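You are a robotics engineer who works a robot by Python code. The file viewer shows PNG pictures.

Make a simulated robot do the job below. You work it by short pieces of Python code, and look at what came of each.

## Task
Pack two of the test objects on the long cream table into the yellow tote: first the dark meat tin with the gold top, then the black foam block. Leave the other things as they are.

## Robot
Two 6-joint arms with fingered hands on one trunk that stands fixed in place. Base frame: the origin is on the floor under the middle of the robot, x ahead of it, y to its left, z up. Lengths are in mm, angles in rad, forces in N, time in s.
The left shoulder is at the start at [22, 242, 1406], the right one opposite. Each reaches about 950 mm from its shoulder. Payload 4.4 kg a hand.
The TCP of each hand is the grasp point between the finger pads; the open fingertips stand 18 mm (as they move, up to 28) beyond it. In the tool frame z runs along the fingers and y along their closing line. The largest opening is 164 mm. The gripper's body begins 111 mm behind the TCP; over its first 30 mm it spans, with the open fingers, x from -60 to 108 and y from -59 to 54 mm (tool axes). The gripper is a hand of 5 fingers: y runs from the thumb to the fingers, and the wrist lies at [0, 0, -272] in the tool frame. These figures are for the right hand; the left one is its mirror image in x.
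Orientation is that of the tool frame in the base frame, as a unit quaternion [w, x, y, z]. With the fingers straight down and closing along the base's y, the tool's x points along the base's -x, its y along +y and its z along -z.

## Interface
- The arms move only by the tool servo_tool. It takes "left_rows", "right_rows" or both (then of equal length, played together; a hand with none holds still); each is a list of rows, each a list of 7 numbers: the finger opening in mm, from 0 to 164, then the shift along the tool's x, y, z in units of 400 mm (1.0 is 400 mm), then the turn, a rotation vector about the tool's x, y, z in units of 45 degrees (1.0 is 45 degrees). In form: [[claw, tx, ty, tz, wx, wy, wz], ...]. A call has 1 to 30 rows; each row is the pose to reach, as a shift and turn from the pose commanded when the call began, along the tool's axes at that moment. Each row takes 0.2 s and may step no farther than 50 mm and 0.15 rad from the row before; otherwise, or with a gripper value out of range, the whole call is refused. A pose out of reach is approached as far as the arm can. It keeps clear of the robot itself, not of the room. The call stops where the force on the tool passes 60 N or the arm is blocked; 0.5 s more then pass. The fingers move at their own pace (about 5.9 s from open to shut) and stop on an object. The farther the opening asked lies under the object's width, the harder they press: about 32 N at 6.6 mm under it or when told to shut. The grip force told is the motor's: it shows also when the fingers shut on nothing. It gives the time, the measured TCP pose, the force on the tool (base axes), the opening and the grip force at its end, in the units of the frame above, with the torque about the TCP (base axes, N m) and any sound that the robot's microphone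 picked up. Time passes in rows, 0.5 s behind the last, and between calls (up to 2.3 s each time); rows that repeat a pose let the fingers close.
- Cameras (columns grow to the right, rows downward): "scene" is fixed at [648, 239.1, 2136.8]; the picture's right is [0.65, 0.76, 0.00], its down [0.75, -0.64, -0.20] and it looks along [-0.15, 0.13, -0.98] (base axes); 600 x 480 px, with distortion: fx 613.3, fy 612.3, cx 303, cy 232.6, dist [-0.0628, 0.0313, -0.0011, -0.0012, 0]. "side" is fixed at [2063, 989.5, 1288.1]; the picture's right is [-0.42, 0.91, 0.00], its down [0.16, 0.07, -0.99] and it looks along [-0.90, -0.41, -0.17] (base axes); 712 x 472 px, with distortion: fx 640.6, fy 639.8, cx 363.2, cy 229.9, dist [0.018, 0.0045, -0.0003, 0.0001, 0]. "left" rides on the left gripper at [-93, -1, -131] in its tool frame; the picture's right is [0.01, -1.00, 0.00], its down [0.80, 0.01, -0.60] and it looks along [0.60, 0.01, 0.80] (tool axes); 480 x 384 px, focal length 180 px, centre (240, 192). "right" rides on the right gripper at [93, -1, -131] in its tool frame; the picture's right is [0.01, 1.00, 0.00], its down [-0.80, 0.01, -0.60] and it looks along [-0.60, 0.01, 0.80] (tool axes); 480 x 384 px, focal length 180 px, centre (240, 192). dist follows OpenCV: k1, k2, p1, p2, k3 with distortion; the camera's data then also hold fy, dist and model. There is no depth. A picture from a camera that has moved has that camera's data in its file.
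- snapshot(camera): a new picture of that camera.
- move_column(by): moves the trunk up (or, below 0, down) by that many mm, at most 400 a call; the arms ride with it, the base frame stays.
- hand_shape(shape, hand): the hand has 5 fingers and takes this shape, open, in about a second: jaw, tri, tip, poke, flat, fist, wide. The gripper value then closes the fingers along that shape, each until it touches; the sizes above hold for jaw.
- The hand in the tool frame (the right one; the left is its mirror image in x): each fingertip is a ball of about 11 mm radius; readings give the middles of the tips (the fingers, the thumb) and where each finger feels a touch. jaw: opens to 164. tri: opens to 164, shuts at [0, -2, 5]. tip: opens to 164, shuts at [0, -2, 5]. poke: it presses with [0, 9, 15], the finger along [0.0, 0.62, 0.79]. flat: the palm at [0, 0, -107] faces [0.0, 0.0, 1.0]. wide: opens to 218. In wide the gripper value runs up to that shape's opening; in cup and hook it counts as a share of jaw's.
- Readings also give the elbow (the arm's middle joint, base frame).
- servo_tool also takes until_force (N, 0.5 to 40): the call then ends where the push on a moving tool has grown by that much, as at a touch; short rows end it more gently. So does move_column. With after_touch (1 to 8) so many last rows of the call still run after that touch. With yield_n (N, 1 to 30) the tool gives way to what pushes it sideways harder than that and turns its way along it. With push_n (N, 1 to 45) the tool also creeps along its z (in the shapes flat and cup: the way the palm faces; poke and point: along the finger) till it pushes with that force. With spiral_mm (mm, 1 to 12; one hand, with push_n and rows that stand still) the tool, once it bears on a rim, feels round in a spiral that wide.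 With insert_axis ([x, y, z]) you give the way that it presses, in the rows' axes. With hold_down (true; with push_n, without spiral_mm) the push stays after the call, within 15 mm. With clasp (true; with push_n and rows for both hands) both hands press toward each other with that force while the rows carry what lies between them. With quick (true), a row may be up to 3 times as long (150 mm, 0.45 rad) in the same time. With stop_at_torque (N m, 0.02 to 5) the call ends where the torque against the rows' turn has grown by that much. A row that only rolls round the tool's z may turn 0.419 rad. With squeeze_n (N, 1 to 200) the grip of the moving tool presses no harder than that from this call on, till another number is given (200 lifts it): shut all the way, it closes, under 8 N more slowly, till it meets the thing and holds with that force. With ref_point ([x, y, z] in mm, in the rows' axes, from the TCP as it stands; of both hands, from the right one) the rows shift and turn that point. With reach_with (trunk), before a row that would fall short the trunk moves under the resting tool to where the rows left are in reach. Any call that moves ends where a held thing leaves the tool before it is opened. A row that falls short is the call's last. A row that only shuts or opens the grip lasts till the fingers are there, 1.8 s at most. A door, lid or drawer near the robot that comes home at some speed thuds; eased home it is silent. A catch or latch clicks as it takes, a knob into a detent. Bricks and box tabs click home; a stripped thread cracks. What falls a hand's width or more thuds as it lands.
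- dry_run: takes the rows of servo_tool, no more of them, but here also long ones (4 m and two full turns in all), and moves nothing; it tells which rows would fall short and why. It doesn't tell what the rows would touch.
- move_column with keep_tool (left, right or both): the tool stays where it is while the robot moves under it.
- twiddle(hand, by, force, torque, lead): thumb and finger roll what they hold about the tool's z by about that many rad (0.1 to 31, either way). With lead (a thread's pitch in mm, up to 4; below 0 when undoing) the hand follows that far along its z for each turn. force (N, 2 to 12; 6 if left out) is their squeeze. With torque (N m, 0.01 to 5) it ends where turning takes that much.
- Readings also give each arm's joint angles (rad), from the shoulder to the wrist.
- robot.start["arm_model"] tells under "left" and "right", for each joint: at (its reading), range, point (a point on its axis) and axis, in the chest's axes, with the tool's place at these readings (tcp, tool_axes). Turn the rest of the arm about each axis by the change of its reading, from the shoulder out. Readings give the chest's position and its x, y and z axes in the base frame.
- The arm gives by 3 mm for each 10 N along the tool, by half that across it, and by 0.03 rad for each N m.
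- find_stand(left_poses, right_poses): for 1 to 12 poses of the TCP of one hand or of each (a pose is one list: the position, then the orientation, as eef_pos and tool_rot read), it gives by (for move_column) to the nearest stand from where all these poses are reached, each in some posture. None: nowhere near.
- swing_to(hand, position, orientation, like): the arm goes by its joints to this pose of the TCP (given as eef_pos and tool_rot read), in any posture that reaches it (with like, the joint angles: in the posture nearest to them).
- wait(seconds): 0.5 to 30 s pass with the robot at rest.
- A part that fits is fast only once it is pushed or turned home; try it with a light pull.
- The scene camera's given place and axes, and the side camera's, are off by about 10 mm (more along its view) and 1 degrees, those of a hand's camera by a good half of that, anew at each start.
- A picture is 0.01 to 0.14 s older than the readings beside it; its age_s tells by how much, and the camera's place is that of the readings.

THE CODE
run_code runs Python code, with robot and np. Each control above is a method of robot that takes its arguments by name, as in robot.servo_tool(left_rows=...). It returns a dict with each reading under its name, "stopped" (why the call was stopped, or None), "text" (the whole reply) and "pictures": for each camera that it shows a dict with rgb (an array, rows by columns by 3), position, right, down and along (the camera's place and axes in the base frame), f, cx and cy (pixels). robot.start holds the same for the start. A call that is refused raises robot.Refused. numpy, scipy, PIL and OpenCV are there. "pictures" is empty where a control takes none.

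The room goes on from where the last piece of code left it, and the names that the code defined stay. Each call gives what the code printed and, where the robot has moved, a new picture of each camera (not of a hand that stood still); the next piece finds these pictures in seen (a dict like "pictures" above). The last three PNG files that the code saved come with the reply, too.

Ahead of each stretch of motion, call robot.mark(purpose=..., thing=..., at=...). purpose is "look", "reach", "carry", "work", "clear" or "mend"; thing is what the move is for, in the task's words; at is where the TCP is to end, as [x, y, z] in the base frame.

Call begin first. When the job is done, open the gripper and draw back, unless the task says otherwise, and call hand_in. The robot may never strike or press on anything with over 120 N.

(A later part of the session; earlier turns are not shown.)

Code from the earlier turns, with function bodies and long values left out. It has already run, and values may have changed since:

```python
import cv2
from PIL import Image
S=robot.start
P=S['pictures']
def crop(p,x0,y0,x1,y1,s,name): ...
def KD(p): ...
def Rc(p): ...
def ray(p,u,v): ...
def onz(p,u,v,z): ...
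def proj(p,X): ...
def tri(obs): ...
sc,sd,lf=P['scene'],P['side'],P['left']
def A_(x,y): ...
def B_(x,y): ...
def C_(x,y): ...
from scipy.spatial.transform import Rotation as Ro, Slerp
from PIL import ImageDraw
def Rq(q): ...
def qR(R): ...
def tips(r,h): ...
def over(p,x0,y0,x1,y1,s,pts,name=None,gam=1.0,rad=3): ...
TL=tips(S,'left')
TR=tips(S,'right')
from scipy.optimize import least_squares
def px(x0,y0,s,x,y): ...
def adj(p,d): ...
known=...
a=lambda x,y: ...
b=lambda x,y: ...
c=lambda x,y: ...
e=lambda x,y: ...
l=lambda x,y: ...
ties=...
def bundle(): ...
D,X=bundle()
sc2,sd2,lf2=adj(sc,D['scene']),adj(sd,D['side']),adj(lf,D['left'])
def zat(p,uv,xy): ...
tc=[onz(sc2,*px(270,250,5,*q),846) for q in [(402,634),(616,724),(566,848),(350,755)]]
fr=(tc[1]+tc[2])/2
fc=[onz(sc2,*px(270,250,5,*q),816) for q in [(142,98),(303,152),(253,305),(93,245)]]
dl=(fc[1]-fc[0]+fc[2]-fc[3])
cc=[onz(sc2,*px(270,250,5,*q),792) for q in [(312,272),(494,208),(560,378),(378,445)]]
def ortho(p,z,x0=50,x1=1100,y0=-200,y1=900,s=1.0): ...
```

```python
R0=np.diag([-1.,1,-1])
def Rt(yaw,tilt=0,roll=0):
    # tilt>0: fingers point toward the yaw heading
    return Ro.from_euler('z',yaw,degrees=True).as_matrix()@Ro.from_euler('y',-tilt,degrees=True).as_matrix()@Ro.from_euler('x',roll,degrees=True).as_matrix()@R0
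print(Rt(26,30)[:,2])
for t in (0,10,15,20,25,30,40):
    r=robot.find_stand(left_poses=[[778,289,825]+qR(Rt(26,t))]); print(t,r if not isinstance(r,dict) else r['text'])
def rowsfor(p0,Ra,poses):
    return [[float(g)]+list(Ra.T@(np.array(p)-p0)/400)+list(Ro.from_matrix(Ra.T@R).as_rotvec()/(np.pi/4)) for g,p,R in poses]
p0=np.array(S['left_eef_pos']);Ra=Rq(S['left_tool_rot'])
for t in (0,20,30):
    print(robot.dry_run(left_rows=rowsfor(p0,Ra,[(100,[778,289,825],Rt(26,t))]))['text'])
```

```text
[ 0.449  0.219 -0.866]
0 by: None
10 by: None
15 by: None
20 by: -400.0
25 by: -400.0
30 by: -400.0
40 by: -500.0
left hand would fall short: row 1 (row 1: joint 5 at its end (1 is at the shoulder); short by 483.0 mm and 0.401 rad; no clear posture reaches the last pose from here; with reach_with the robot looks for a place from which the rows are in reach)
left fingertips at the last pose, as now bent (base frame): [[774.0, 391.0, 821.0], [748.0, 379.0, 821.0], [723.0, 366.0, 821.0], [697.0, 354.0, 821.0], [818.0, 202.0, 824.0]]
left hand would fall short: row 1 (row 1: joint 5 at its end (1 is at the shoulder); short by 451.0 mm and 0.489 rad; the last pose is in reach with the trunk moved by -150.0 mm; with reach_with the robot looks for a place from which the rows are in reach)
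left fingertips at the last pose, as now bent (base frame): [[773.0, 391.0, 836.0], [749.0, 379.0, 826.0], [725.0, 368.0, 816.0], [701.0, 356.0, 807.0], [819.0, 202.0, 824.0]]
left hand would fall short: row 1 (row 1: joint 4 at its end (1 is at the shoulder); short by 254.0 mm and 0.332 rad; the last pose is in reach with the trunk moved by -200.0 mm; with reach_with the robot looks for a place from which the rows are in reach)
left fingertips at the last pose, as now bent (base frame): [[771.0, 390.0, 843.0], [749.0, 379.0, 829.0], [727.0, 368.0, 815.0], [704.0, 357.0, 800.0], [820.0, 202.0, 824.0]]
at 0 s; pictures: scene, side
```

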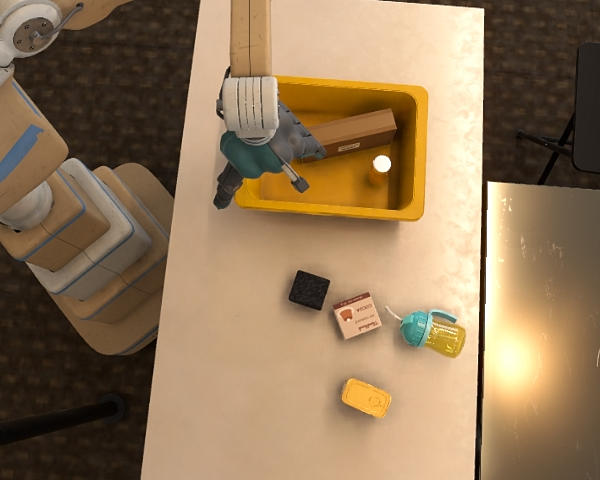

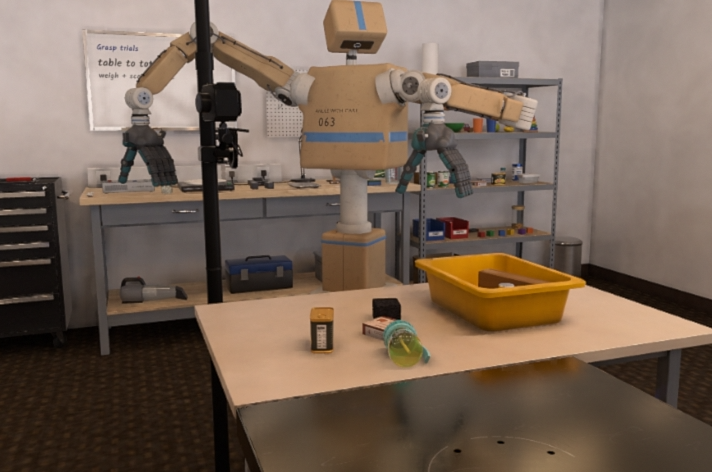

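```python
M=S['arm_model']['left'];IDX=[0,1,3,4,5,6]
at=np.array(M['at'])[IDX];rng=np.array(M['range'])[IDX];pts=np.array(M['point'])[IDX];axs=np.array(M['axis'])[IDX];axs/=np.linalg.norm(axs,axis=1)[:,None]
tcp0=np.array(M['tcp']);Rt0=np.array(M['tool_axes']).T
CH0=np.array(S['chest position']);CR0=np.array(S['chest axes']).T
def rod(a,t):
    K=np.array([[0,-a[2],a[1]],[a[2],0,-a[0]],[-a[1],a[0],0]]);return np.eye(3)+np.sin(t)*K+(1-np.cos(t))*K@K
def fk(q,dz=0,full=False):
    R=CR0.copy();t=CH0+[0,0,dz];J=[];A=[]
    for i in range(6):
        J.append(R@pts[i]+t);A.append(R@axs[i])
        Ri=rod(axs[i],q[i]-at[i]);t=t+R@(pts[i]-Ri@pts[i]);R=R@Ri
    if full: return R@tcp0+t,R@Rt0,np.array(J),np.array(A)
    return R@tcp0+t,R@Rt0
def ik(p,R,q,dz=0,it=60):
    q=np.array(q,float)
    for k in range(it):
        pp,RR,J,A=fk(q,dz,True)
        e_=np.r_[p-pp,300*Ro.from_matrix(R@RR.T).as_rotvec()]
        if np.linalg.norm(e_)<.2:break
        Jm=np.vstack([np.cross(A,pp-J).T,300*A.T])
        dq=Jm.T@np.linalg.solve(Jm@Jm.T+100*np.eye(6),e_);dq*=min(1,.3/abs(dq).max())
        q=np.clip(q+dq,rng[:,0],rng[:,1])
    return q,np.linalg.norm(e_)
rs=np.random.RandomState(0)
def allik(p,R,dz,n=25):
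    o=[]
    for k in range(n):
        q,er=ik(np.array(p,float),R,rs.uniform(rng[:,0],rng[:,1]) if k else at,dz)
        if er<1 and all(abs(q-x).max()>.1 for x in o):o.append(q)
    return o
print(fk(at))
def uv(u,v,z): return np.array([(u-v)/2**.5,(u+v)/2**.5,z])
for dz in (-150,-200,-250,-300,-400):
  print('dz',dz)
  for nm,p,R in [('tin20',[778,289,825],Rt(26,20)),('tin28',[778,289,825],Rt(26,28)),('tin28up',[760,280,930],Rt(26,28)),('foam',[530,350,800],Rt(29)),('foam119',[530,350,800],Rt(119)),('foam-61',[530,350,800],Rt(-61)),
                 ('pl45',uv(670,125,828),Rt(45,25)),('pl135',uv(660,125,828),Rt(135,25)),('pl-45',uv(660,125,828),Rt(-45,25)),('pl45up',uv(670,125,980),Rt(45,25)),('plf',uv(545,125,803),Rt(45)),('plfup',uv(545,125,960),Rt(45))]:
    print('  ',nm,[(q.round(2).tolist(),fk(q,dz,True)[2][2].round().tolist()) for q in allik(p,R,dz,12)])
```

```text
(array([ 332.286,  407.72 , 1104.494]), array([[-1.   ,  0.   ,  0.002],
       [ 0.   ,  1.   ,  0.   ],
       [-0.002,  0.   , -1.   ]]))
dz -150
   tin20 [([1.14, 0.23, 0.34, 0.1, -1.16, 2.11], [373.0, 251.0, 1145.0])]
   tin28 [([0.92, 0.19, 0.74, -0.03, -1.22, 2.17], [337.0, 259.0, 1073.0])]
   tin28up [([0.91, 0.22, 1.08, -0.01, -1.56, 2.14], [335.0, 269.0, 1073.0])]
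   foam [([0.46, 0.42, 1.48, -2.71, 1.93, -0.96], [215.0, 370.0, 984.0]), ([0.46, 0.42, 1.48, 0.43, -1.93, 2.18], [215.0, 370.0, 984.0])]
   foam119 [([0.46, 0.42, 1.48, -2.71, 1.93, 0.61], [215.0, 370.0, 984.0]), ([0.46, 0.42, 1.48, 0.43, -1.93, -2.53], [215.0, 370.0, 984.0])]
   foam-61 [([0.46, 0.42, 1.48, -2.71, 1.93, -2.53], [215.0, 370.0, 984.0])]
   pl45 [([-0.24, 1.11, 2.01, -2.48, 1.36, -0.42], [-14.0, 558.0, 1098.0])]
   pl135 []
   pl-45 [([-0.31, 1.34, 1.6, -1.41, 1.02, -2.58], [-11.0, 586.0, 1174.0]), ([-0.31, 1.34, 1.6, 1.73, -1.02, 0.56], [-11.0, 586.0, 1174.0])]
   pl45up []
   plf [([-0.26, 1.11, 2.05, -2.08, 1.54, -0.44], [-19.0, 558.0, 1100.0]), ([-0.26, 1.11, 2.04, 1.06, -1.54, 2.7], [-19.0, 558.0, 1100.0])]
   plfup []
dz -200
   tin20 [([1.09, 0.25, 0.59, 0.1, -1.36, 2.11], [367.0, 263.0, 1081.0])]
   tin28 [([0.93, 0.22, 0.87, -0.01, -1.36, 2.15], [339.0, 266.0, 1028.0])]
   tin28up [([0.97, 0.25, 1.12, 0.02, -1.65, 2.13], [347.0, 273.0, 1043.0])]
   foam []
   foam119 []
   foam-61 []
   pl45 [([-0.27, 1.33, 2.08, -2.31, 1.32, -0.29], [-3.0, 586.0, 1121.0]), ([-0.27, 1.33, 2.08, 0.83, -1.32, 2.85], [-3.0, 586.0, 1121.0]), ([-0.99, 2.51, 2.03, -2.49, 0.39, 0.87], [196.0, 485.0, 1384.0]), ([-0.99, 2.51, 2.03, 0.65, -0.38, -2.28], [196.0, 485.0, 1384.0])]
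   pl135 []
   pl-45 [([-0.41, 1.56, 1.66, -1.19, 0.91, -2.59], [-3.0, 596.0, 1201.0]), ([-1.11, 2.29, 1.61, 0.31, 0.55, 2.66], [146.0, 535.0, 1347.0]), ([-0.41, 1.56, 1.66, 1.95, -0.91, 0.55], [-3.0, 596.0, 1200.0])]
   pl45up []
   plf [([-0.29, 1.35, 2.11, -1.89, 1.44, -0.34], [-6.0, 587.0, 1127.0]), ([-0.98, 2.49, 2.07, 1.95, -0.29, 2.76], [191.0, 488.0, 1385.0]), ([-0.29, 1.35, 2.11, 1.25, -1.44, 2.8], [-6.0, 587.0, 1127.0]), ([-0.98, 2.49, 2.07, -1.19, 0.29, -0.38], [191.0, 488.0, 1385.0])]
   plfup []
dz -250
   tin20 [([1.11, 0.27, 0.7, 0.12, -1.49, 2.1], [370.0, 268.0, 1040.0])]
   tin28 [([0.97, 0.24, 0.95, 0.01, -1.48, 2.14], [346.0, 270.0, 991.0])]
   tin28up []
   foam []
   foam119 []
   foam-61 []
   pl45 [([-0.36, 1.68, 2.13, -2.11, 1.12, -0.12], [19.0, 595.0, 1190.0]), ([-0.67, 2.17, 2.11, -2.06, 0.67, 0.2], [97.0, 545.0, 1320.0]), ([-0.67, 2.17, 2.1, 1.08, -0.67, -2.94], [97.0, 545.0, 1320.0])]
   pl135 []
   pl-45 []
   pl45up []
   plf [([-0.41, 1.76, 2.16, -1.62, 1.13, -0.27], [25.0, 592.0, 1214.0]), ([-0.62, 2.09, 2.14, -1.45, 0.78, -0.29], [79.0, 557.0, 1305.0]), ([-0.61, 2.09, 2.14, 1.69, -0.78, 2.85], [78.0, 557.0, 1305.0])]
   plfup []
dz -300
   tin20 [([1.15, 0.3, 0.75, 0.13, -1.59, 2.1], [376.0, 272.0, 1007.0])]
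   tin28 [([1.02, 0.26, 1.0, 0.03, -1.58, 2.13], [356.0, 274.0, 959.0])]
   tin28up [([1.12, 0.3, 1.13, 0.07, -1.81, 2.12], [372.0, 277.0, 997.0])]
   foam []
   foam119 []
   foam-61 []
   pl45 []
   pl135 []
   pl-45 []
   pl45up []
   plf []
   plfup []
dz -400
   tin20 [([1.3, 0.35, 0.74, 0.16, -1.73, 2.08], [390.0, 272.0, 962.0])]
   tin28 [([1.16, 0.32, 1.01, 0.08, -1.74, 2.11], [377.0, 277.0, 912.0])]
   tin28up [([1.32, 0.36, 1.03, 0.11, -1.91, 2.1], [391.0, 274.0, 970.0])]
   foam []
   foam119 []
   foam-61 []
   pl45 []
   pl135 []
   pl-45 []
   pl45up []
   plf []
   plfup []
at 0 s; pictures: none, as the robot has not moved
```

```python
for dz in (-130,-170,-220,-300):
  for t in (16,18,20,24):
    o=[]
    for ro in (0,-4,-8,-12):
        q,er=ik(np.array([776,288,826.]),Rt(26,t,ro),[1,.25,.6,.1,-1.3,2.1],dz,200)
        o.append((ro,round(float(q[3]-np.pi),2),round(float(q[2]),2),round(float(er))))
    print(dz,t,o)
qg,er=ik(np.array([778,289,975.]),Rt(26,22),[1,.25,.6,.1,-1.3,2.1],0,200);print(qg,er)
for s in np.linspace(0,1,11):
    p,R,J,A=fk(at+(qg-at)*s,0,True);d=np.array([778,289,975.])-p0;k=np.clip((p-p0)@d/(d@d),0,1)
    print(s.round(1),p.round(),R[:,2],np.linalg.norm(p-p0-k*d).round())
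```

```text
-130 16 [(0, -2.99, 0.03, 16), (-4, -2.9, 0.03, 9), (-8, -2.82, 0.18, 2), (-12, -2.74, 0.33, 0)]
-130 18 [(0, -3.01, 0.03, 9), (-4, -2.93, 0.18, 1), (-8, -2.86, 0.41, 0), (-12, -2.77, 0.5, 0)]
-130 20 [(0, -3.04, 0.18, 1), (-4, -2.97, 0.43, 0), (-8, -2.89, 0.54, 0), (-12, -2.8, 0.6, 0)]
-130 24 [(0, -3.12, 0.54, 0), (-4, -3.04, 0.64, 0), (-8, -2.95, 0.71, 0), (-12, -2.86, 0.75, 0)]
-170 16 [(0, -2.98, 0.09, 4), (-4, -2.91, 0.35, 0), (-8, -2.83, 0.49, 0), (-12, -2.75, 0.57, 0)]
-170 18 [(0, -3.02, 0.36, 0), (-4, -2.94, 0.52, 0), (-8, -2.86, 0.61, 0), (-12, -2.78, 0.66, 0)]
-170 20 [(0, -3.05, 0.51, 0), (-4, -2.97, 0.62, 0), (-8, -2.89, 0.69, 0), (-12, -2.8, 0.74, 0)]
-170 24 [(0, -3.11, 0.7, 0), (-4, -3.03, 0.77, 0), (-8, -2.94, 0.83, 0), (-12, -2.85, 0.87, 0)]
-220 16 [(0, -2.98, 0.43, 0), (-4, -2.91, 0.56, 0), (-8, -2.83, 0.64, 0), (-12, -2.75, 0.7, 0)]
-220 18 [(0, -3.01, 0.57, 0), (-4, -2.93, 0.66, 0), (-8, -2.85, 0.73, 0), (-12, -2.77, 0.78, 0)]
-220 20 [(0, -3.04, 0.66, 0), (-4, -2.96, 0.74, 0), (-8, -2.87, 0.81, 0), (-12, -2.79, 0.85, 0)]
-220 24 [(0, -3.09, 0.81, 0), (-4, -3.01, 0.88, 0), (-8, -2.92, 0.93, 0), (-12, -2.84, 0.96, 0)]
-300 16 [(0, -2.97, 0.59, 0), (-4, -2.89, 0.68, 0), (-8, -2.81, 0.75, 0), (-12, -2.72, 0.8, 0)]
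-300 18 [(0, -2.99, 0.69, 0), (-4, -2.91, 0.77, 0), (-8, -2.83, 0.83, 0), (-12, -2.74, 0.87, 0)]
-300 20 [(0, -3.01, 0.77, 0), (-4, -2.93, 0.84, 0), (-8, -2.85, 0.9, 0), (-12, -2.76, 0.94, 0)]
-300 24 [(0, -3.06, 0.91, 0), (-4, -2.97, 0.96, 0), (-8, -2.89, 1.01, 0), (-12, -2.8, 1.05, 0)]
[ 1.057  0.223  0.501  0.063 -1.206  2.126] 0.09297430257729655
0.0 [ 332.  408. 1104.] [ 0.002  0.    -1.   ] 5.0
0.1 [ 428.  326. 1133.] [ 0.2   -0.412 -0.889] 81.0
0.2 [ 528.  276. 1209.] [ 0.42  -0.693 -0.586] 179.0
0.3 [ 622.  275. 1304.] [ 0.621 -0.761 -0.189] 283.0
0.4 [ 706.  325. 1382.] [ 0.779 -0.605  0.165] 371.0
0.5 [ 776.  404. 1412.] [ 0.889 -0.292  0.353] 427.0
0.6 [ 833.  478. 1378.] [0.949 0.057 0.312] 437.0
0.7 [ 871.  514. 1289.] [0.946 0.318 0.061] 393.0
0.8 [ 880.  489. 1169.] [ 0.857  0.412 -0.309] 297.0
0.9 [ 850.  407. 1055.] [ 0.656  0.339 -0.675] 160.0
1.0 [778. 289. 975.] [ 0.337  0.164 -0.927] 0.0
at 0 s; pictures: none, as the robot has not moved
```

```python
def orthouv(p,z,u0=420,u1=880,v0=0,v1=360,s=2.4):
    us=np.arange(u0,u1,1/s);vs=np.arange(v1,v0,-1/s)
    U,V=np.meshgrid(us,vs);G=np.stack([(U-V)/2**.5,(U+V)/2**.5,np.full(U.shape,z)],-1)
    w=proj(p,G.reshape(-1,3)).reshape(*G.shape[:2],2).astype(np.float32)
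    im=Image.fromarray(cv2.remap(p['rgb'],w[...,0],w[...,1],cv2.INTER_CUBIC));d=ImageDraw.Draw(im)
    for u in range(450,u1,50): d.line([(u-u0)*s,0,(u-u0)*s,im.size[1]],fill=(0,150,255));d.text(((u-u0)*s+2,2),'u%d'%u,fill=(255,0,0))
    for v in range(50,v1,50): d.line([0,(v1-v)*s,im.size[0],(v1-v)*s],fill=(0,150,255));d.text((2,(v1-v)*s),'v%d'%v,fill=(255,0,0))
    return im
orthouv(sc2,885).save('a.png');orthouv(sc2,769).save('b.png');orthouv(lf2,769).save('c.png')
```

```text
at 0 s; pictures: a.png, b.png, c.png
```

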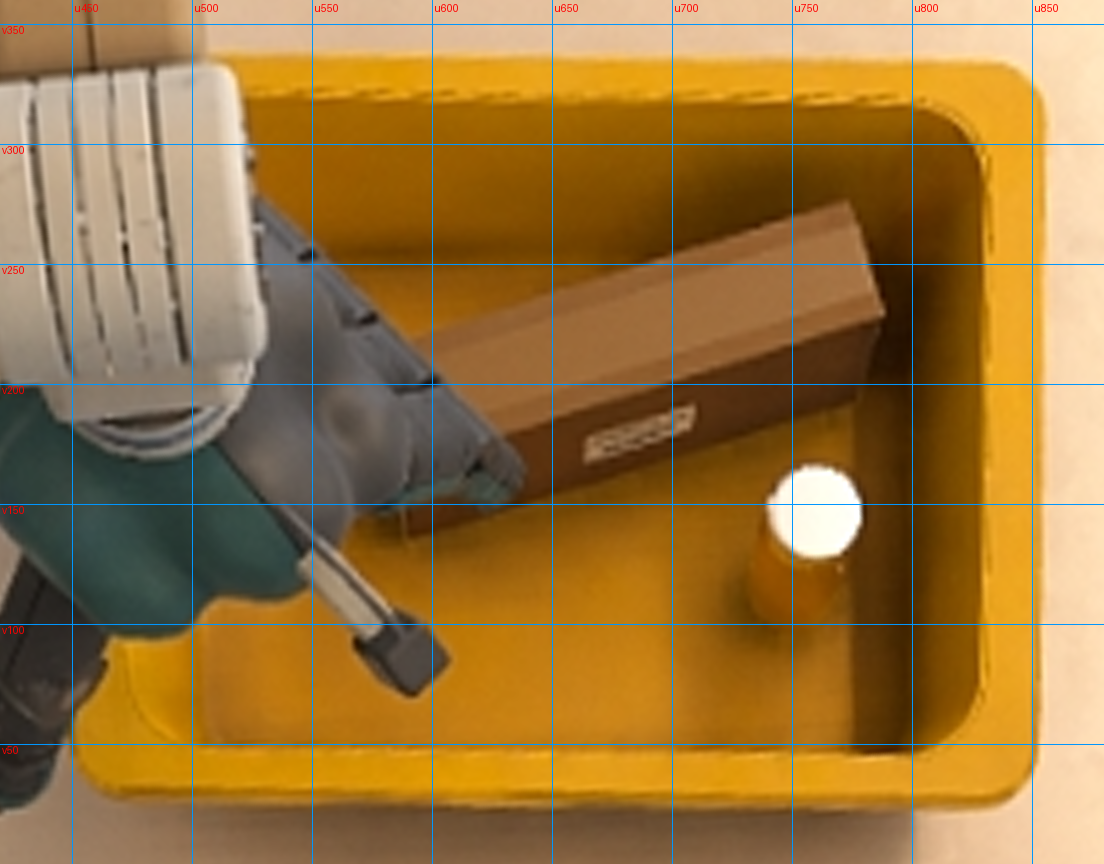

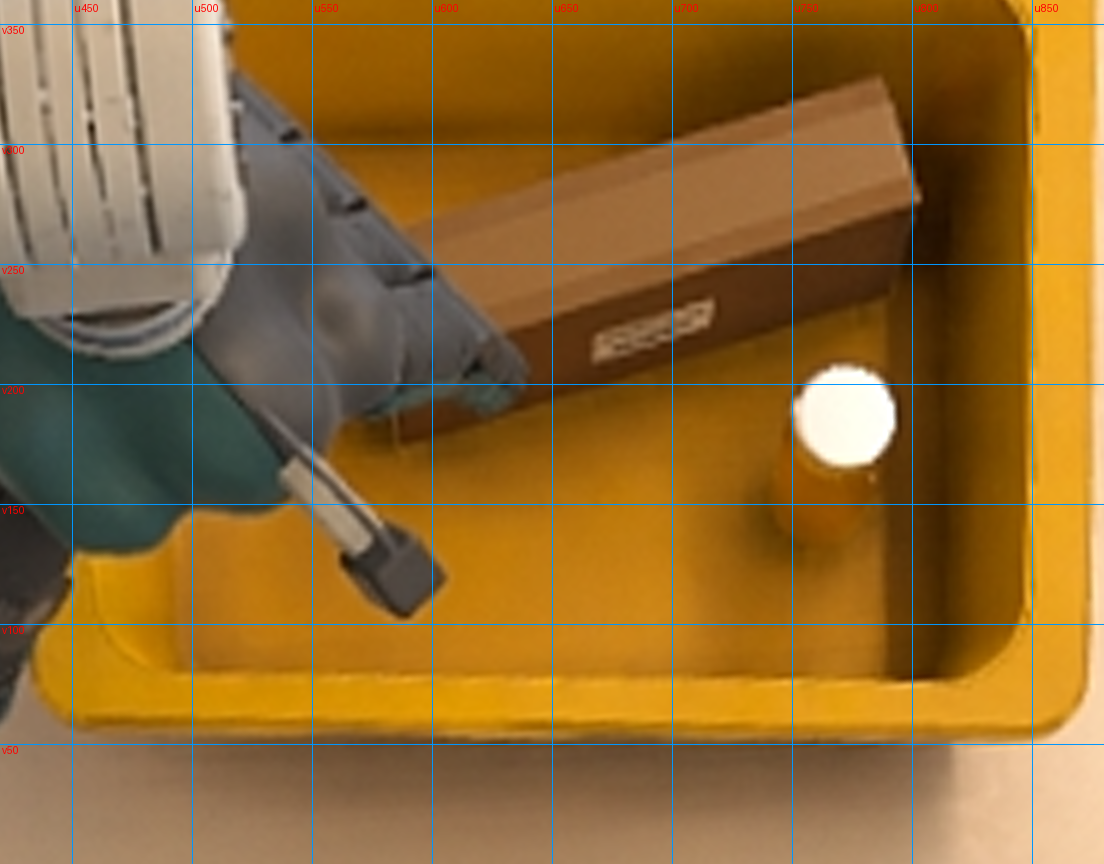

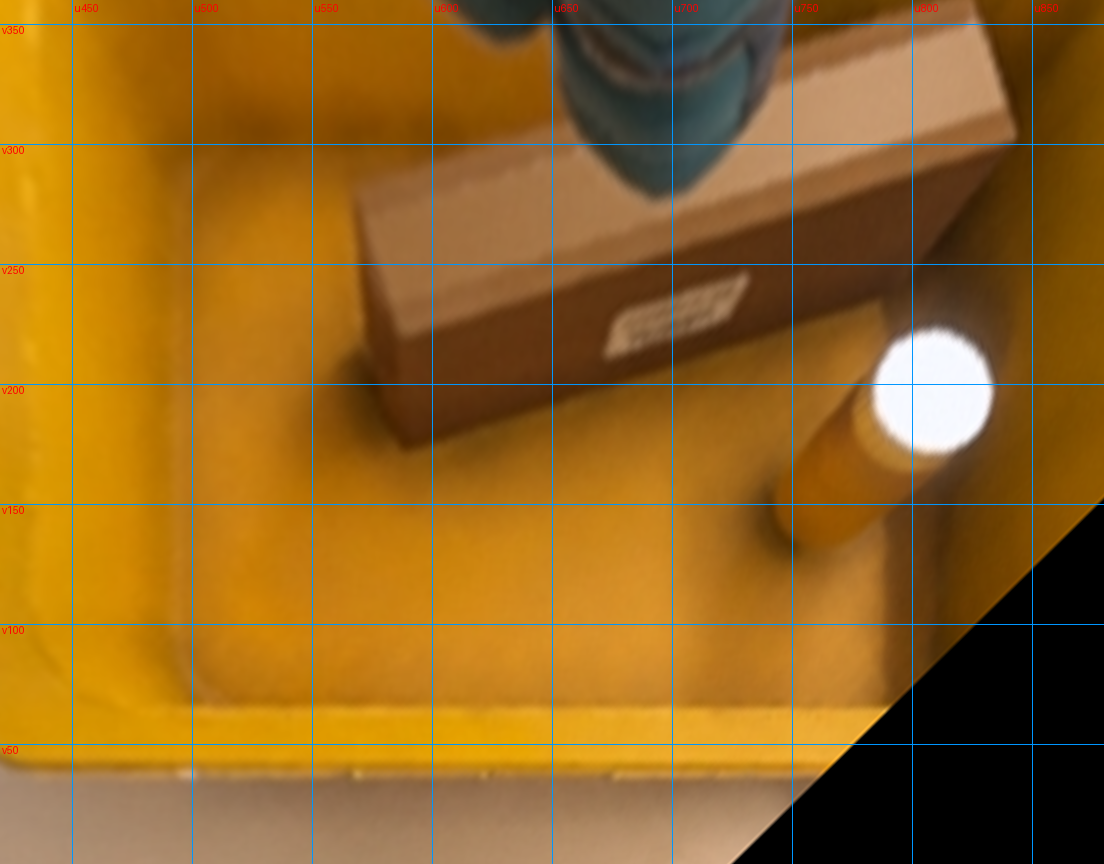

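```python
def touv(X): X=np.atleast_2d(X);return np.c_[(X[:,0]+X[:,1])/2**.5,(X[:,1]-X[:,0])/2**.5,X[:,2]]
def rr(Q,c,h,ang,r=0):
    ca,sa=np.cos(np.radians(ang)),np.sin(np.radians(ang));d=Q[:,:2]-c
    x=abs(d[:,0]*ca+d[:,1]*sa)-h[0]+r;y=abs(-d[:,0]*sa+d[:,1]*ca)-h[1]+r
    return np.hypot(np.maximum(x,0),np.maximum(y,0))+np.minimum(np.maximum(x,y),0)-r
def ext(d,z,top):
    w=z-top;return np.hypot(np.maximum(d,0),np.maximum(w,0))+np.minimum(np.maximum(d,w),0)
def sdfs(X,tin=None):
    Q=touv(X);k=np.clip((Q[:,2]-770)/115,0,1)
    o={'wall':ext(-rr(Q,[651.5,183.5],[160.5+18*k,119.5+17*k],0,30),Q[:,2],886),
       'box':ext(rr(Q,[681,227],[106,25.5],18),Q[:,2],870),
       'pill':ext(np.hypot(Q[:,0]-761,Q[:,1]-151)-20,Q[:,2],873)}
    if tin is not None:o['tin']=ext(rr(Q,tin[:2],[48,27.5],tin[2]-45,12),Q[:,2],853)
    return o
def seg(a,b,n): return np.linspace(a,b,n)
def handpts(g):
    o=[];s=g/164
    for x,sg in [(-43,1),(-14,1),(14,1),(43,1),(0,-1)]:
        tip=np.array([g/2+(11 if sg>0 else 14),(7 if sg>0 else 3)+28*s*(1-s)]);m=np.array([41.,-118])
        ch=tip-m;n=np.array([ch[1],-ch[0]])/np.linalg.norm(ch);pip=(tip+m)/2+n*(22-12*s)
        for y,z,r in np.vstack([seg([*tip,11.5],[*pip,15],7),seg([*pip,15],[*m,15],6)]):o.append([x,sg*y,z,r])
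    for x in np.linspace(-45,45,4):
        for y in (-40,0,38):o.append([x,y,-130,20])
    o.append([-97,0,-135,16])
    return np.array(o)
def boxpts(h,z0,z1,r):
    o=[]
    for z in np.linspace(z0,z1,3):
        for t in np.linspace(-1,1,7):
            for s in(-1,1):o+=[[t*(h[0]-r),s*(h[1]-r),z,r],[s*(h[0]-r),t*(h[1]-r),z,r]]
    return np.array(o)
def Rz(a): return rod([0,0,1],np.radians(a))
def clear(u,v,yaw,z,Rrel,H,O,tin=None):
    c=uv(u,v,0);Z=Rz(yaw)
    Xh=H[:,:3]@(Z@Rrel).T+c+[0,0,z];Xo=O[:,:3]@Z.T+c
    r=np.r_[H[:,3],O[:,3]]
    return {k:round(float((d-r).min()),1) for k,d in sdfs(np.vstack([Xh,Xo]),tin).items()}
Ht=handpts(70);Ot=boxpts([48,27.5],772,850,12);Rrel=Rt(0,16,-9)
for yaw in range(-45,140,10):
  for nm,ur,vr in [('far',range(620,720,5),range(95,175,5)),('near',range(520,600,5),range(95,270,5))]:
    best=max(((min(clear(u,v,yaw,838,Rrel,Ht,Ot).values()),u,v) for u in ur for v in vr))
    print(yaw,nm,best,clear(best[1],best[2],yaw,838,Rrel,Ht,Ot),end=' | ')
  print()
Hf=handpts(84);Of=boxpts([37,35],772,820,3)
for yaw in range(-45,140,10):
  for nm,ur,vr in [('far',range(620,720,5),range(95,175,5)),('near',range(520,600,5),range(95,270,5))]:
    best=max(((min(clear(u,v,yaw,812,R0,Hf,Of).values()),u,v) for u in ur for v in vr))
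    print('foam',yaw,nm,best,clear(best[1],best[2],yaw,812,R0,Hf,Of),end=' | ')
  print()
```

```text
-45 far (9.4, 645, 125) {'wall': 11.2, 'box': 9.4, 'pill': 13.2} | -45 near (2.1, 595, 120) {'wall': 6.2, 'box': 2.1, 'pill': 63.3} | 
-35 far (6.2, 655, 120) {'wall': 6.2, 'box': 8.5, 'pill': 9.0} | -35 near (-3.7, 595, 115) {'wall': 1.2, 'box': -3.7, 'pill': 67.8} | 
-25 far (0.9, 665, 120) {'wall': 5.2, 'box': 0.9, 'pill': 1.3} | -25 near (-9.8, 595, 105) {'wall': -9.8, 'box': -6.5, 'pill': 70.1} | 
-15 far (-3.4, 670, 115) {'wall': 0.4, 'box': -3.4, 'pill': 0.0} | -15 near (-5.4, 535, 110) {'wall': -4.6, 'box': -5.4, 'pill': 122.1} | 
-5 far (-5.0, 680, 110) {'wall': -3.2, 'box': -4.2, 'pill': -5.0} | -5 near (-2.7, 535, 120) {'wall': -2.7, 'box': -1.6, 'pill': 121.5} | 
5 far (-6.0, 680, 105) {'wall': -5.7, 'box': -5.8, 'pill': -6.0} | 5 near (-0.7, 545, 110) {'wall': -0.7, 'box': 0.0, 'pill': 116.1} | 
15 far (-9.3, 680, 100) {'wall': -9.3, 'box': -4.9, 'pill': -7.2} | 15 near (-1.6, 540, 110) {'wall': -1.6, 'box': -0.1, 'pill': 126.8} | 
25 far (-10.9, 680, 105) {'wall': -7.9, 'box': -10.9, 'pill': -6.4} | 25 near (-0.6, 545, 115) {'wall': 2.1, 'box': -0.6, 'pill': 125.9} | 
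35 far (-10.0, 685, 105) {'wall': -10.0, 'box': -8.1, 'pill': -6.8} | 35 near (-5.0, 560, 110) {'wall': -5.0, 'box': -3.3, 'pill': 115.8} | 
45 far (-7.5, 690, 110) {'wall': -5.7, 'box': -7.4, 'pill': -7.5} | 45 near (-5.6, 540, 115) {'wall': -5.6, 'box': -5.0, 'pill': 142.6} | 
55 far (-4.3, 695, 115) {'wall': 0.1, 'box': -4.3, 'pill': -0.6} | 55 near (-6.2, 550, 110) {'wall': -6.2, 'box': -5.9, 'pill': 140.9} | 
65 far (-0.0, 700, 120) {'wall': 4.9, 'box': 1.0, 'pill': -0.0} | 65 near (-7.6, 560, 235) {'wall': -4.7, 'box': -7.6, 'pill': 149.3} | 
75 far (1.5, 700, 115) {'wall': 1.5, 'box': 6.3, 'pill': 2.8} | 75 near (-8.0, 565, 105) {'wall': -8.0, 'box': -5.9, 'pill': 130.4} | 
85 far (2.9, 695, 115) {'wall': 4.3, 'box': 2.9, 'pill': 5.7} | 85 near (-5.1, 570, 115) {'wall': -5.1, 'box': -4.8, 'pill': 123.4} | 
95 far (1.8, 695, 115) {'wall': 1.8, 'box': 2.1, 'pill': 4.0} | 95 near (-1.9, 575, 120) {'wall': -1.9, 'box': -0.6, 'pill': 119.6} | 
105 far (0.4, 695, 115) {'wall': 0.4, 'box': 3.5, 'pill': 4.8} | 105 near (0.4, 585, 115) {'wall': 0.4, 'box': 2.4, 'pill': 113.1} | 
115 far (2.2, 700, 120) {'wall': 5.2, 'box': 3.7, 'pill': 2.2} | 115 near (2.3, 575, 120) {'wall': 2.3, 'box': 3.5, 'pill': 115.3} | 
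125 far (6.2, 700, 120) {'wall': 6.2, 'box': 8.7, 'pill': 7.5} | 125 near (3.5, 575, 120) {'wall': 6.2, 'box': 3.5, 'pill': 110.7} | 
135 far (3.1, 685, 125) {'wall': 3.9, 'box': 3.1, 'pill': 4.9} | 135 near (1.1, 560, 130) {'wall': 1.1, 'box': 1.2, 'pill': 119.2} | 
foam -45 far (11.9, 650, 130) {'wall': 15.6, 'box': 11.9, 'pill': 13.7} | foam -45 near (8.4, 595, 125) {'wall': 10.6, 'box': 8.4, 'pill': 68.9} | 
foam -35 far (14.3, 650, 120) {'wall': 14.3, 'box': 17.8, 'pill': 17.0} | foam -35 near (5.6, 595, 115) {'wall': 9.3, 'box': 5.6, 'pill': 72.2} | 
foam -25 far (8.6, 660, 120) {'wall': 10.4, 'box': 9.6, 'pill': 8.6} | foam -25 near (-1.0, 595, 110) {'wall': 0.4, 'box': -1.0, 'pill': 72.3} | 
foam -15 far (2.9, 665, 115) {'wall': 2.9, 'box': 6.0, 'pill': 3.5} | foam -15 near (-6.3, 540, 115) {'wall': -6.3, 'box': -4.8, 'pill': 116.0} | 
foam -5 far (-2.3, 665, 115) {'wall': 1.7, 'box': -2.3, 'pill': 0.0} | foam -5 near (-5.2, 545, 110) {'wall': -3.3, 'box': -5.2, 'pill': 109.2} | 
foam 5 far (-4.4, 665, 110) {'wall': -3.8, 'box': -3.9, 'pill': -4.4} | foam 5 near (-2.4, 540, 115) {'wall': -2.4, 'box': 1.2, 'pill': 113.5} | 
foam 15 far (-10.2, 665, 110) {'wall': -10.2, 'box': -8.1, 'pill': -6.5} | foam 15 near (-3.4, 540, 220) {'wall': 0.9, 'box': -3.4, 'pill': 123.7} | 
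foam 25 far (-11.8, 675, 115) {'wall': -9.9, 'box': -11.8, 'pill': -9.5} | foam 25 near (-1.1, 540, 225) {'wall': 3.4, 'box': -1.1, 'pill': 121.7} | 
foam 35 far (-11.6, 695, 120) {'wall': -7.8, 'box': -10.0, 'pill': -11.6} | foam 35 near (2.0, 535, 220) {'wall': 2.3, 'box': 2.0, 'pill': 125.4} | 
foam 45 far (-7.5, 710, 125) {'wall': -3.8, 'box': -7.5, 'pill': -5.4} | foam 45 near (-2.0, 540, 210) {'wall': -1.1, 'box': -2.0, 'pill': 122.7} | 
foam 55 far (-2.8, 710, 125) {'wall': -2.8, 'box': -2.7, 'pill': -1.8} | foam 55 near (-4.7, 545, 185) {'wall': -4.7, 'box': -3.3, 'pill': 117.2} | 
foam 65 far (0.1, 710, 125) {'wall': 0.1, 'box': 1.2, 'pill': 0.1} | foam 65 near (-4.0, 555, 165) {'wall': -1.7, 'box': -4.0, 'pill': 111.8} | 
foam 75 far (-0.2, 710, 120) {'wall': -0.2, 'box': -0.1, 'pill': 2.7} | foam 75 near (-1.9, 560, 120) {'wall': -1.9, 'box': -1.9, 'pill': 107.0} | 
foam 85 far (1.2, 715, 115) {'wall': 1.2, 'box': 2.2, 'pill': 1.5} | foam 85 near (1.2, 570, 115) {'wall': 1.2, 'box': 2.7, 'pill': 108.1} | 
foam 95 far (0.2, 715, 115) {'wall': 1.7, 'box': 0.5, 'pill': 0.2} | foam 95 near (6.7, 575, 120) {'wall': 6.7, 'box': 8.0, 'pill': 108.5} | 
foam 105 far (-0.5, 710, 115) {'wall': 2.9, 'box': -0.5, 'pill': 0.2} | foam 105 near (8.1, 575, 125) {'wall': 8.1, 'box': 8.5, 'pill': 107.7} | 
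foam 115 far (0.4, 705, 110) {'wall': 0.4, 'box': 5.6, 'pill': 1.6} | foam 115 near (10.4, 585, 120) {'wall': 10.4, 'box': 11.5, 'pill': 92.2} | 
foam 125 far (4.3, 695, 110) {'wall': 4.3, 'box': 7.7, 'pill': 8.4} | foam 125 near (14.3, 575, 120) {'wall': 14.3, 'box': 15.0, 'pill': 94.8} | 
foam 135 far (8.0, 620, 125) {'wall': 10.6, 'box': 8.0, 'pill': 46.0} | foam 135 near (8.6, 595, 125) {'wall': 10.6, 'box': 8.6, 'pill': 70.0} |
at 0 s; pictures: none, as the robot has not moved
```

```python
def marg(q): return np.minimum(q-rng[:,0],rng[:,1]-q).min()
for dz in (80,40,0,-50,-100,-180):
  print('dz',dz)
  for nm,p,R in [('tin',uv(692,120,838),Rt(125,16,-9)),('tinup',uv(692,120,975),Rt(125,16,-9)),('tinup_straight',uv(692,120,985),Rt(125,0,0)),('tin85',uv(692,120,838),Rt(85,16,-9)),('tin85up',uv(692,120,975),Rt(85,16,-9)),
     ('tin-45',uv(650,125,838),Rt(-45,16,-9)),('tin-45up',uv(650,125,975),Rt(-45,16,-9)),
     ('foam',[530,350,805],Rt(29)),('foamup',[530,350,940],Rt(29)),('fpl',uv(572,120,812),Rt(125)),('fplup',uv(572,120,950),Rt(125))]:
    print('  ',nm,[(q.round(2).tolist(),fk(q,dz,True)[2][2].round().tolist()) for q in allik(p,R,dz,14) if q[4]>0])
```

```text
dz 80
   tin []
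   tinup [([0.1, 0.73, 1.57, -2.73, 1.69, 0.58], [84.0, 477.0, 1227.0])]
   tinup_straight [([0.1, 0.92, 1.42, -2.23, 1.57, 0.52], [81.0, 521.0, 1275.0])]
   tin85 [([-0.01, 0.59, 1.31, -2.78, 1.14, -0.18], [49.0, 440.0, 1193.0])]
   tin85up [([-0.07, 0.84, 1.7, -2.58, 1.43, -0.02], [28.0, 506.0, 1248.0])]
   tin-45 [([0.12, 0.76, 0.9, -1.99, 1.27, -2.93], [91.0, 483.0, 1234.0])]
   tin-45up [([-0.04, 1.01, 1.36, -1.79, 1.41, -2.62], [40.0, 542.0, 1298.0])]
   foam [([0.51, 0.27, 0.75, -2.85, 1.26, -1.14], [229.0, 318.0, 1204.0])]
   foamup [([0.42, 0.35, 1.29, -2.8, 1.71, -1.04], [202.0, 349.0, 1197.0])]
   fpl [([-0.1, 0.57, 1.4, -2.55, 1.33, 0.49], [13.0, 433.0, 1187.0])]
   fplup [([-0.18, 0.84, 1.8, -2.32, 1.55, 0.73], [-7.0, 505.0, 1249.0])]
dz 40
   tin []
   tinup [([0.1, 0.8, 1.65, -2.65, 1.77, 0.62], [85.0, 495.0, 1205.0])]
   tinup_straight [([0.09, 1.0, 1.5, -2.15, 1.62, 0.58], [79.0, 538.0, 1258.0])]
   tin85 [([-0.04, 0.65, 1.45, -2.74, 1.24, -0.14], [38.0, 457.0, 1164.0])]
   tin85up [([-0.07, 0.94, 1.78, -2.49, 1.48, 0.04], [29.0, 527.0, 1235.0])]
   tin-45 [([0.06, 0.82, 1.07, -1.95, 1.33, -2.82], [69.0, 500.0, 1207.0])]
   tin-45up [([-0.07, 1.11, 1.44, -1.7, 1.41, -2.56], [34.0, 559.0, 1287.0])]
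   foam [([0.45, 0.29, 0.96, -2.85, 1.42, -1.11], [213.0, 328.0, 1156.0])]
   foamup [([0.44, 0.38, 1.38, -2.76, 1.81, -1.0], [206.0, 358.0, 1163.0])]
   fpl [([-0.14, 0.63, 1.54, -2.5, 1.41, 0.55], [3.0, 451.0, 1160.0])]
   fplup [([-0.19, 0.95, 1.88, -2.21, 1.58, 0.81], [-5.0, 529.0, 1239.0])]
dz 0
   tin [([0.1, 0.64, 1.42, -2.82, 1.56, 0.54], [88.0, 452.0, 1127.0])]
   tinup [([0.12, 0.88, 1.72, -2.56, 1.84, 0.66], [88.0, 513.0, 1186.0])]
   tinup_straight [([0.1, 1.08, 1.56, -2.06, 1.66, 0.63], [77.0, 553.0, 1244.0])]
   tin85 [([-0.06, 0.72, 1.56, -2.68, 1.32, -0.09], [32.0, 476.0, 1140.0])]
   tin85up [([-0.07, 1.04, 1.85, -2.39, 1.52, 0.1], [31.0, 548.0, 1227.0])]
   tin-45 [([0.01, 0.9, 1.21, -1.89, 1.37, -2.73], [54.0, 518.0, 1185.0])]
   tin-45up [([-0.09, 1.21, 1.51, -1.6, 1.41, -2.51], [29.0, 574.0, 1280.0])]
   foam [([0.43, 0.31, 1.12, -2.83, 1.55, -1.08], [204.0, 337.0, 1114.0])]
   foamup [([0.46, 0.41, 1.46, -2.72, 1.91, -0.97], [213.0, 368.0, 1131.0])]
   fpl [([-0.16, 0.71, 1.65, -2.44, 1.48, 0.62], [-4.0, 472.0, 1136.0])]
   fplup [([-0.19, 1.07, 1.95, -2.09, 1.57, 0.89], [-2.0, 553.0, 1237.0])]
dz -50
   tin [([0.1, 0.72, 1.55, -2.74, 1.68, 0.58], [84.0, 474.0, 1094.0])]
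   tinup [([0.15, 0.99, 1.78, -2.44, 1.91, 0.72], [94.0, 534.0, 1168.0])]
   tinup_straight [([0.11, 1.19, 1.61, -1.94, 1.69, 0.68], [78.0, 569.0, 1230.0])]
   tin85 [([-0.07, 0.82, 1.68, -2.59, 1.42, -0.03], [28.0, 502.0, 1114.0])]
   tin85up [([-0.07, 1.2, 1.91, -2.25, 1.53, 0.18], [35.0, 572.0, 1226.0])]
   tin-45 [([-0.03, 1.0, 1.34, -1.8, 1.4, -2.64], [41.0, 539.0, 1164.0])]
   tin-45up [([-0.12, 1.36, 1.57, -1.47, 1.39, -2.46], [27.0, 588.0, 1279.0])]
   foam [([0.42, 0.34, 1.27, -2.8, 1.69, -1.04], [202.0, 348.0, 1066.0])]
   foamup []
   fpl [([-0.18, 0.82, 1.78, -2.34, 1.55, 0.71], [-7.0, 500.0, 1114.0])]
   fplup [([-0.21, 1.27, 2.02, -1.92, 1.52, 0.98], [6.0, 580.0, 1249.0]), ([-1.03, 2.57, 1.97, -0.8, 0.26, 0.65], [213.0, 472.0, 1531.0])]
dz -100
   tin [([0.1, 0.81, 1.65, -2.64, 1.77, 0.62], [86.0, 496.0, 1067.0])]
   tinup [([0.19, 1.09, 1.83, -2.31, 1.96, 0.77], [101.0, 553.0, 1153.0])]
   tinup_straight [([0.13, 1.3, 1.65, -1.83, 1.71, 0.72], [79.0, 581.0, 1218.0]), ([-0.95, 2.54, 1.57, -0.41, 0.68, 0.21], [200.0, 475.0, 1493.0])]
   tin85 [([-0.07, 0.94, 1.78, -2.49, 1.48, 0.05], [29.0, 529.0, 1097.0])]
   tin85up [([-0.07, 1.37, 1.95, -2.09, 1.5, 0.25], [39.0, 589.0, 1236.0]), ([-0.83, 2.47, 1.9, -1.49, 0.43, 0.52], [173.0, 486.0, 1505.0])]
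   tin-45 [([-0.07, 1.12, 1.45, -1.69, 1.41, -2.56], [33.0, 560.0, 1149.0])]
   tin-45up [([-0.17, 1.53, 1.61, -1.3, 1.34, -2.45], [27.0, 596.0, 1287.0])]
   foam [([0.44, 0.38, 1.39, -2.76, 1.82, -1.0], [207.0, 359.0, 1024.0])]
   foamup []
   fpl [([-0.19, 0.95, 1.89, -2.21, 1.58, 0.81], [-5.0, 530.0, 1100.0])]
   fplup [([-0.24, 1.53, 2.07, -1.71, 1.38, 1.05], [17.0, 596.0, 1288.0]), ([-0.76, 2.32, 2.04, -1.17, 0.57, 0.92], [135.0, 518.0, 1491.0])]
dz -180
   tin [([0.14, 0.97, 1.77, -2.46, 1.9, 0.71], [93.0, 532.0, 1033.0])]
   tinup []
   tinup_straight [([0.2, 1.46, 1.66, -1.66, 1.77, 0.76], [83.0, 591.0, 1196.0])]
   tin85 [([-0.07, 1.17, 1.9, -2.27, 1.53, 0.17], [34.0, 569.0, 1088.0])]
   tin85up [([-0.37, 2.1, 1.96, -1.56, 0.96, 0.36], [71.0, 552.0, 1389.0]), ([-0.12, 1.76, 1.97, -1.76, 1.32, 0.32], [44.0, 590.0, 1288.0])]
   tin-45 [([-0.12, 1.34, 1.56, -1.49, 1.39, -2.47], [27.0, 587.0, 1141.0])]
   tin-45up []
   foam [([0.49, 0.45, 1.53, -2.66, 2.01, -0.93], [224.0, 378.0, 964.0])]
   foamup []
   fpl [([-0.2, 1.23, 2.01, -1.95, 1.53, 0.97], [4.0, 576.0, 1108.0])]
   fplup []
at 0 s; pictures: none, as the robot has not moved
```

```python
from scipy.interpolate import make_interp_spline
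from scipy.ndimage import gaussian_filter1d
last=S
def cur(): return np.array(last['left_eef_pos'],float),Rq(last['left_tool_rot'])
def qnow(): return np.array(last['left_joint angles'])[IDX]
def dznow(): return last['chest position'][2]-CH0[2]
def path(wps,step=40,ang=.12,blend=25,start=None,g0=None,nmin=3):
    p,R=start if start else cur()
    W=[(wps[0][0] if g0 is None else g0,p,R)]+[(g,np.array(q,float),r) for g,q,r in wps]
    L=[max(np.linalg.norm(b[1]-a[1])/step,Ro.from_matrix(a[2].T@b[2]).magnitude()/ang,1e-3) for a,b in zip(W,W[1:])]
    s=np.r_[0,np.cumsum(L)];t=np.linspace(0,s[-1],600)
    V=np.array([np.r_[g,q,Ro.from_matrix(R.T@r).as_rotvec()] for g,q,r in W])
    F=np.stack([np.interp(t,s,V[:,i]) for i in range(7)],1)
    F[:,4:]=(Ro.from_matrix(R.T)*Slerp(s,Ro.from_matrix([w[2] for w in W]))(t)).as_rotvec()
    if len(W)>2:
        E=np.vstack([2*F[0]-F[:0:-1],F,2*F[-1]-F[-2::-1]])
        F=gaussian_filter1d(E,blend/step/s[-1]*600,axis=0)[599:1199]
    n=max(nmin,int(np.ceil(s[-1])))
    while True:
        k=np.arange(n);w=np.minimum(1,np.minimum(k+.7,n-k-.5)/3)
        if w.sum()>=s[-1]:break
        n+=1
    ts=np.cumsum(w)/w.sum()*s[-1]
    O=np.stack([np.interp(ts,t,F[:,i]) for i in range(7)],1)
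    return [(float(np.clip(o[0],0,164)),o[1:4],R@Ro.from_rotvec(o[4:]).as_matrix()) for o in O]
def check(ps,dz=None,q=None,show=True):
    q=qnow() if q is None else q;dz=dznow() if dz is None else dz
    for g,p,R in ps:
        q,er=ik(p,R,q,dz,100)
        if show:print(round(g),p.round(),q.round(2),round(er,1),fk(q,dz,True)[2][2].round())
    return q
def rows(ps): return rowsfor(*cur(),ps)
def go(ps,**k):
    global last
    last=robot.servo_tool(left_rows=rows(ps),**k);rep();return last
def rep(): print('\n'.join(x for x in last['text'].split('\n') if not x.startswith('right_') or 'eef' in x or 'wrist_force' in x))
Rg=Rt(26,16,-9);pg=np.array([778.3,288.6,823])-Rg@[0,-1.5,11];print(pg)
ps=path([(110,pg+[0,0,245],Rg)],g0=164);check(ps)
print(robot.dry_run(left_rows=rows(ps+[(110,pg+[0,0,200],Rg),(110,pg+[8,-8,195],Rg)]))['text'])
```

```text
[774.263 290.194 833.218]
163 [ 345.  406. 1102.] [ 0.1   1.23  2.21 -1.79  1.84 -0.91] 0.0 [  74.  574. 1292.]
160 [ 365.  401. 1101.] [ 0.17  1.12  2.17 -1.87  1.93 -0.92] 0.0 [  94.  558. 1261.]
156 [ 397.  392. 1099.] [ 0.26  0.98  2.1  -1.98  2.01 -0.94] 7.1 [ 125.  531. 1226.]
152 [ 433.  382. 1097.] [ 0.34  0.86  2.02 -2.1   2.01 -0.97] 31.1 [ 157.  502. 1203.]
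148 [ 469.  373. 1095.] [ 0.42  0.76  1.93 -2.22  2.01 -1.01] 40.5 [ 185.  474. 1189.]
143 [ 505.  363. 1093.] [ 0.48  0.68  1.84 -2.33  2.01 -1.05] 38.2 [ 211.  448. 1183.]
139 [ 541.  353. 1091.] [ 0.55  0.61  1.74 -2.43  2.01 -1.07] 26.5 [ 234.  424. 1181.]
134 [ 577.  344. 1089.] [ 0.62  0.55  1.63 -2.52  2.01 -1.1 ] 7.5 [ 256.  402. 1185.]
130 [ 613.  334. 1087.] [ 0.68  0.5   1.51 -2.6   1.96 -1.11] 0.0 [ 276.  382. 1192.]
125 [ 649.  324. 1085.] [ 0.75  0.46  1.38 -2.66  1.89 -1.11] 0.0 [ 296.  363. 1204.]
121 [ 685.  314. 1083.] [ 0.83  0.42  1.24 -2.71  1.8  -1.11] 0.0 [ 315.  344. 1219.]
117 [ 720.  305. 1081.] [ 0.91  0.39  1.07 -2.75  1.7  -1.11] 0.0 [ 334.  327. 1240.]
113 [ 750.  297. 1080.] [ 0.99  0.37  0.9  -2.78  1.59 -1.1 ] 0.0 [ 351.  311. 1263.]
111 [ 768.  292. 1079.] [ 1.05  0.35  0.78 -2.79  1.52 -1.1 ] 0.0 [ 361.  301. 1280.]
110 [ 774.  290. 1078.] [ 1.08  0.35  0.73 -2.8   1.49 -1.1 ] 0.0 [ 365.  297. 1287.]
left hand would fall short: row 4, 5, 6, 7, 8, 9, 10 (row 4: joint 5 at its end (1 is at the shoulder); short by 26.0 mm and 0.017 rad; another posture of the arm reaches the last pose; with reach_with the robot looks for a place from which the rows are in reach)
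left fingertips at the last pose, as now bent (base frame): [[782.0, 384.0, 1022.0], [757.0, 372.0, 1014.0], [733.0, 360.0, 1007.0], [708.0, 348.0, 999.0], [819.0, 194.0, 1042.0]]
at 0 s; pictures: scene, side
```

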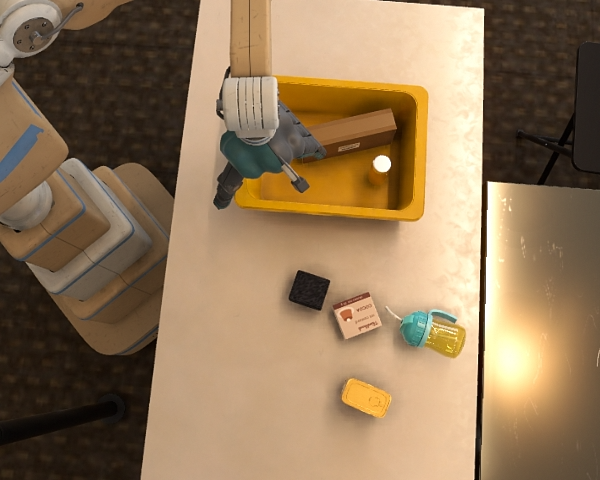

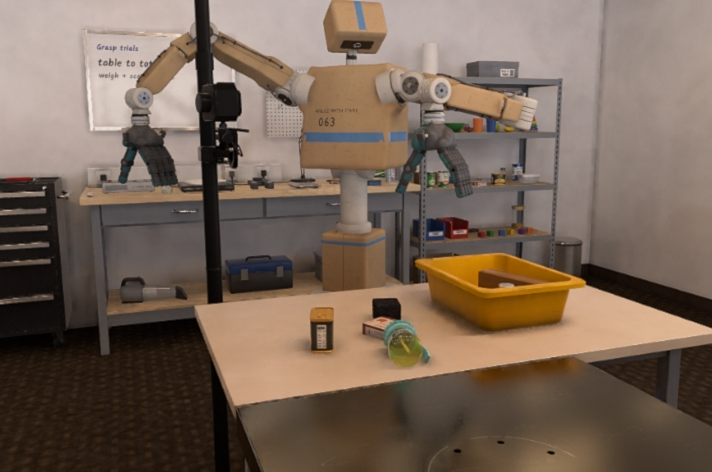

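```python
ps=path([(140,[520,360,1085],Rt(12,17,-3)),(110,pg+[0,0,245],Rg)],g0=164,blend=40);check(ps)
t=robot.dry_run(left_rows=rows(ps))['text'];print(t)
if 'would fall short' not in t:
    robot.mark(purpose='reach',thing='dark meat tin with the gold top',at=pg.round().tolist())
    go(ps)
```

```text
163 [ 345.  406. 1102.] [ 0.09  1.24  2.21 -1.79  1.82 -0.91] 0.0 [  72.  576. 1295.]
160 [ 365.  401. 1100.] [ 0.14  1.15  2.19 -1.87  1.88 -0.91] 0.0 [  87.  563. 1268.]
156 [ 397.  392. 1097.] [ 0.21  1.02  2.15 -1.99  1.94 -0.92] 0.0 [ 110.  540. 1234.]
151 [ 433.  383. 1093.] [ 0.27  0.9   2.1  -2.13  1.98 -0.94] 0.0 [ 134.  514. 1205.]
147 [ 469.  373. 1090.] [ 0.32  0.8   2.04 -2.26  1.98 -0.97] 0.0 [ 156.  486. 1184.]
142 [ 505.  364. 1087.] [ 0.38  0.7   1.97 -2.39  1.97 -1.01] 0.0 [ 178.  459. 1170.]
138 [ 541.  354. 1085.] [ 0.45  0.62  1.88 -2.49  1.96 -1.04] 0.0 [ 202.  432. 1163.]
133 [ 577.  344. 1084.] [ 0.52  0.55  1.76 -2.57  1.93 -1.06] 0.0 [ 228.  408. 1165.]
129 [ 613.  335. 1083.] [ 0.6   0.49  1.63 -2.64  1.89 -1.08] 0.0 [ 254.  385. 1173.]
125 [ 649.  325. 1082.] [ 0.69  0.45  1.49 -2.69  1.84 -1.09] 0.0 [ 279.  365. 1186.]
121 [ 685.  315. 1081.] [ 0.78  0.41  1.32 -2.73  1.77 -1.09] 0.0 [ 304.  346. 1205.]
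116 [ 720.  305. 1080.] [ 0.88  0.39  1.13 -2.77  1.68 -1.09] 0.0 [ 328.  328. 1229.]
113 [ 750.  297. 1079.] [ 0.98  0.36  0.93 -2.79  1.59 -1.1 ] 0.1 [ 348.  312. 1257.]
111 [ 768.  292. 1078.] [ 1.05  0.35  0.79 -2.8   1.52 -1.1 ] 0.0 [ 360.  301. 1279.]
110 [ 774.  290. 1078.] [ 1.08  0.35  0.73 -2.8   1.49 -1.1 ] 0.0 [ 365.  297. 1287.]
every row is in reach
left fingertips at the last pose, as now bent (base frame): [[774.0, 392.0, 1072.0], [749.0, 380.0, 1064.0], [725.0, 368.0, 1057.0], [700.0, 356.0, 1049.0], [811.0, 202.0, 1092.0]]
time: 4.3
left_eef_pos: [773.0, 290.0, 1081.1]
left_tool_rot: [0.152, -0.21, 0.965, -0.042]
left_wrist_force: [-0.1, -0.5, 0.0]
left_wrist_torque: [-0.01, -0.02, -0.02]
left_finger_gap: 110.6
left_gripper_force: 0.1
left_shape: jaw
left_fingertips: [[-43.0, 66.3, 6.7], [-13.9, 65.8, 7.3], [13.4, 66.0, 7.7], [43.4, 65.7, 6.7], [0.3, -69.8, 2.7]]
left_joint angles: [1.038, 0.358, 0.0, 0.834, -2.794, 1.545, -1.087]
left_elbow: [355.8, 303.5, 1278.0]
right_eef_pos: [386.3, -613.2, 1099.8]
right_wrist_force: [0.5, 0.4, 0.3]
left joints allow a turn about the tool's z of: [1.92, -4.014]
trunk travel left (down, up): [-658.0, 84.0]
chest position: [9.9, -2.6, 1406.0]
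chest axes: [[1.0, 0.0, -0.0082], [0.0, 1.0, 0.002], [0.0082, -0.002, 1.0]]
at 4 s; pictures: scene, left, side
```

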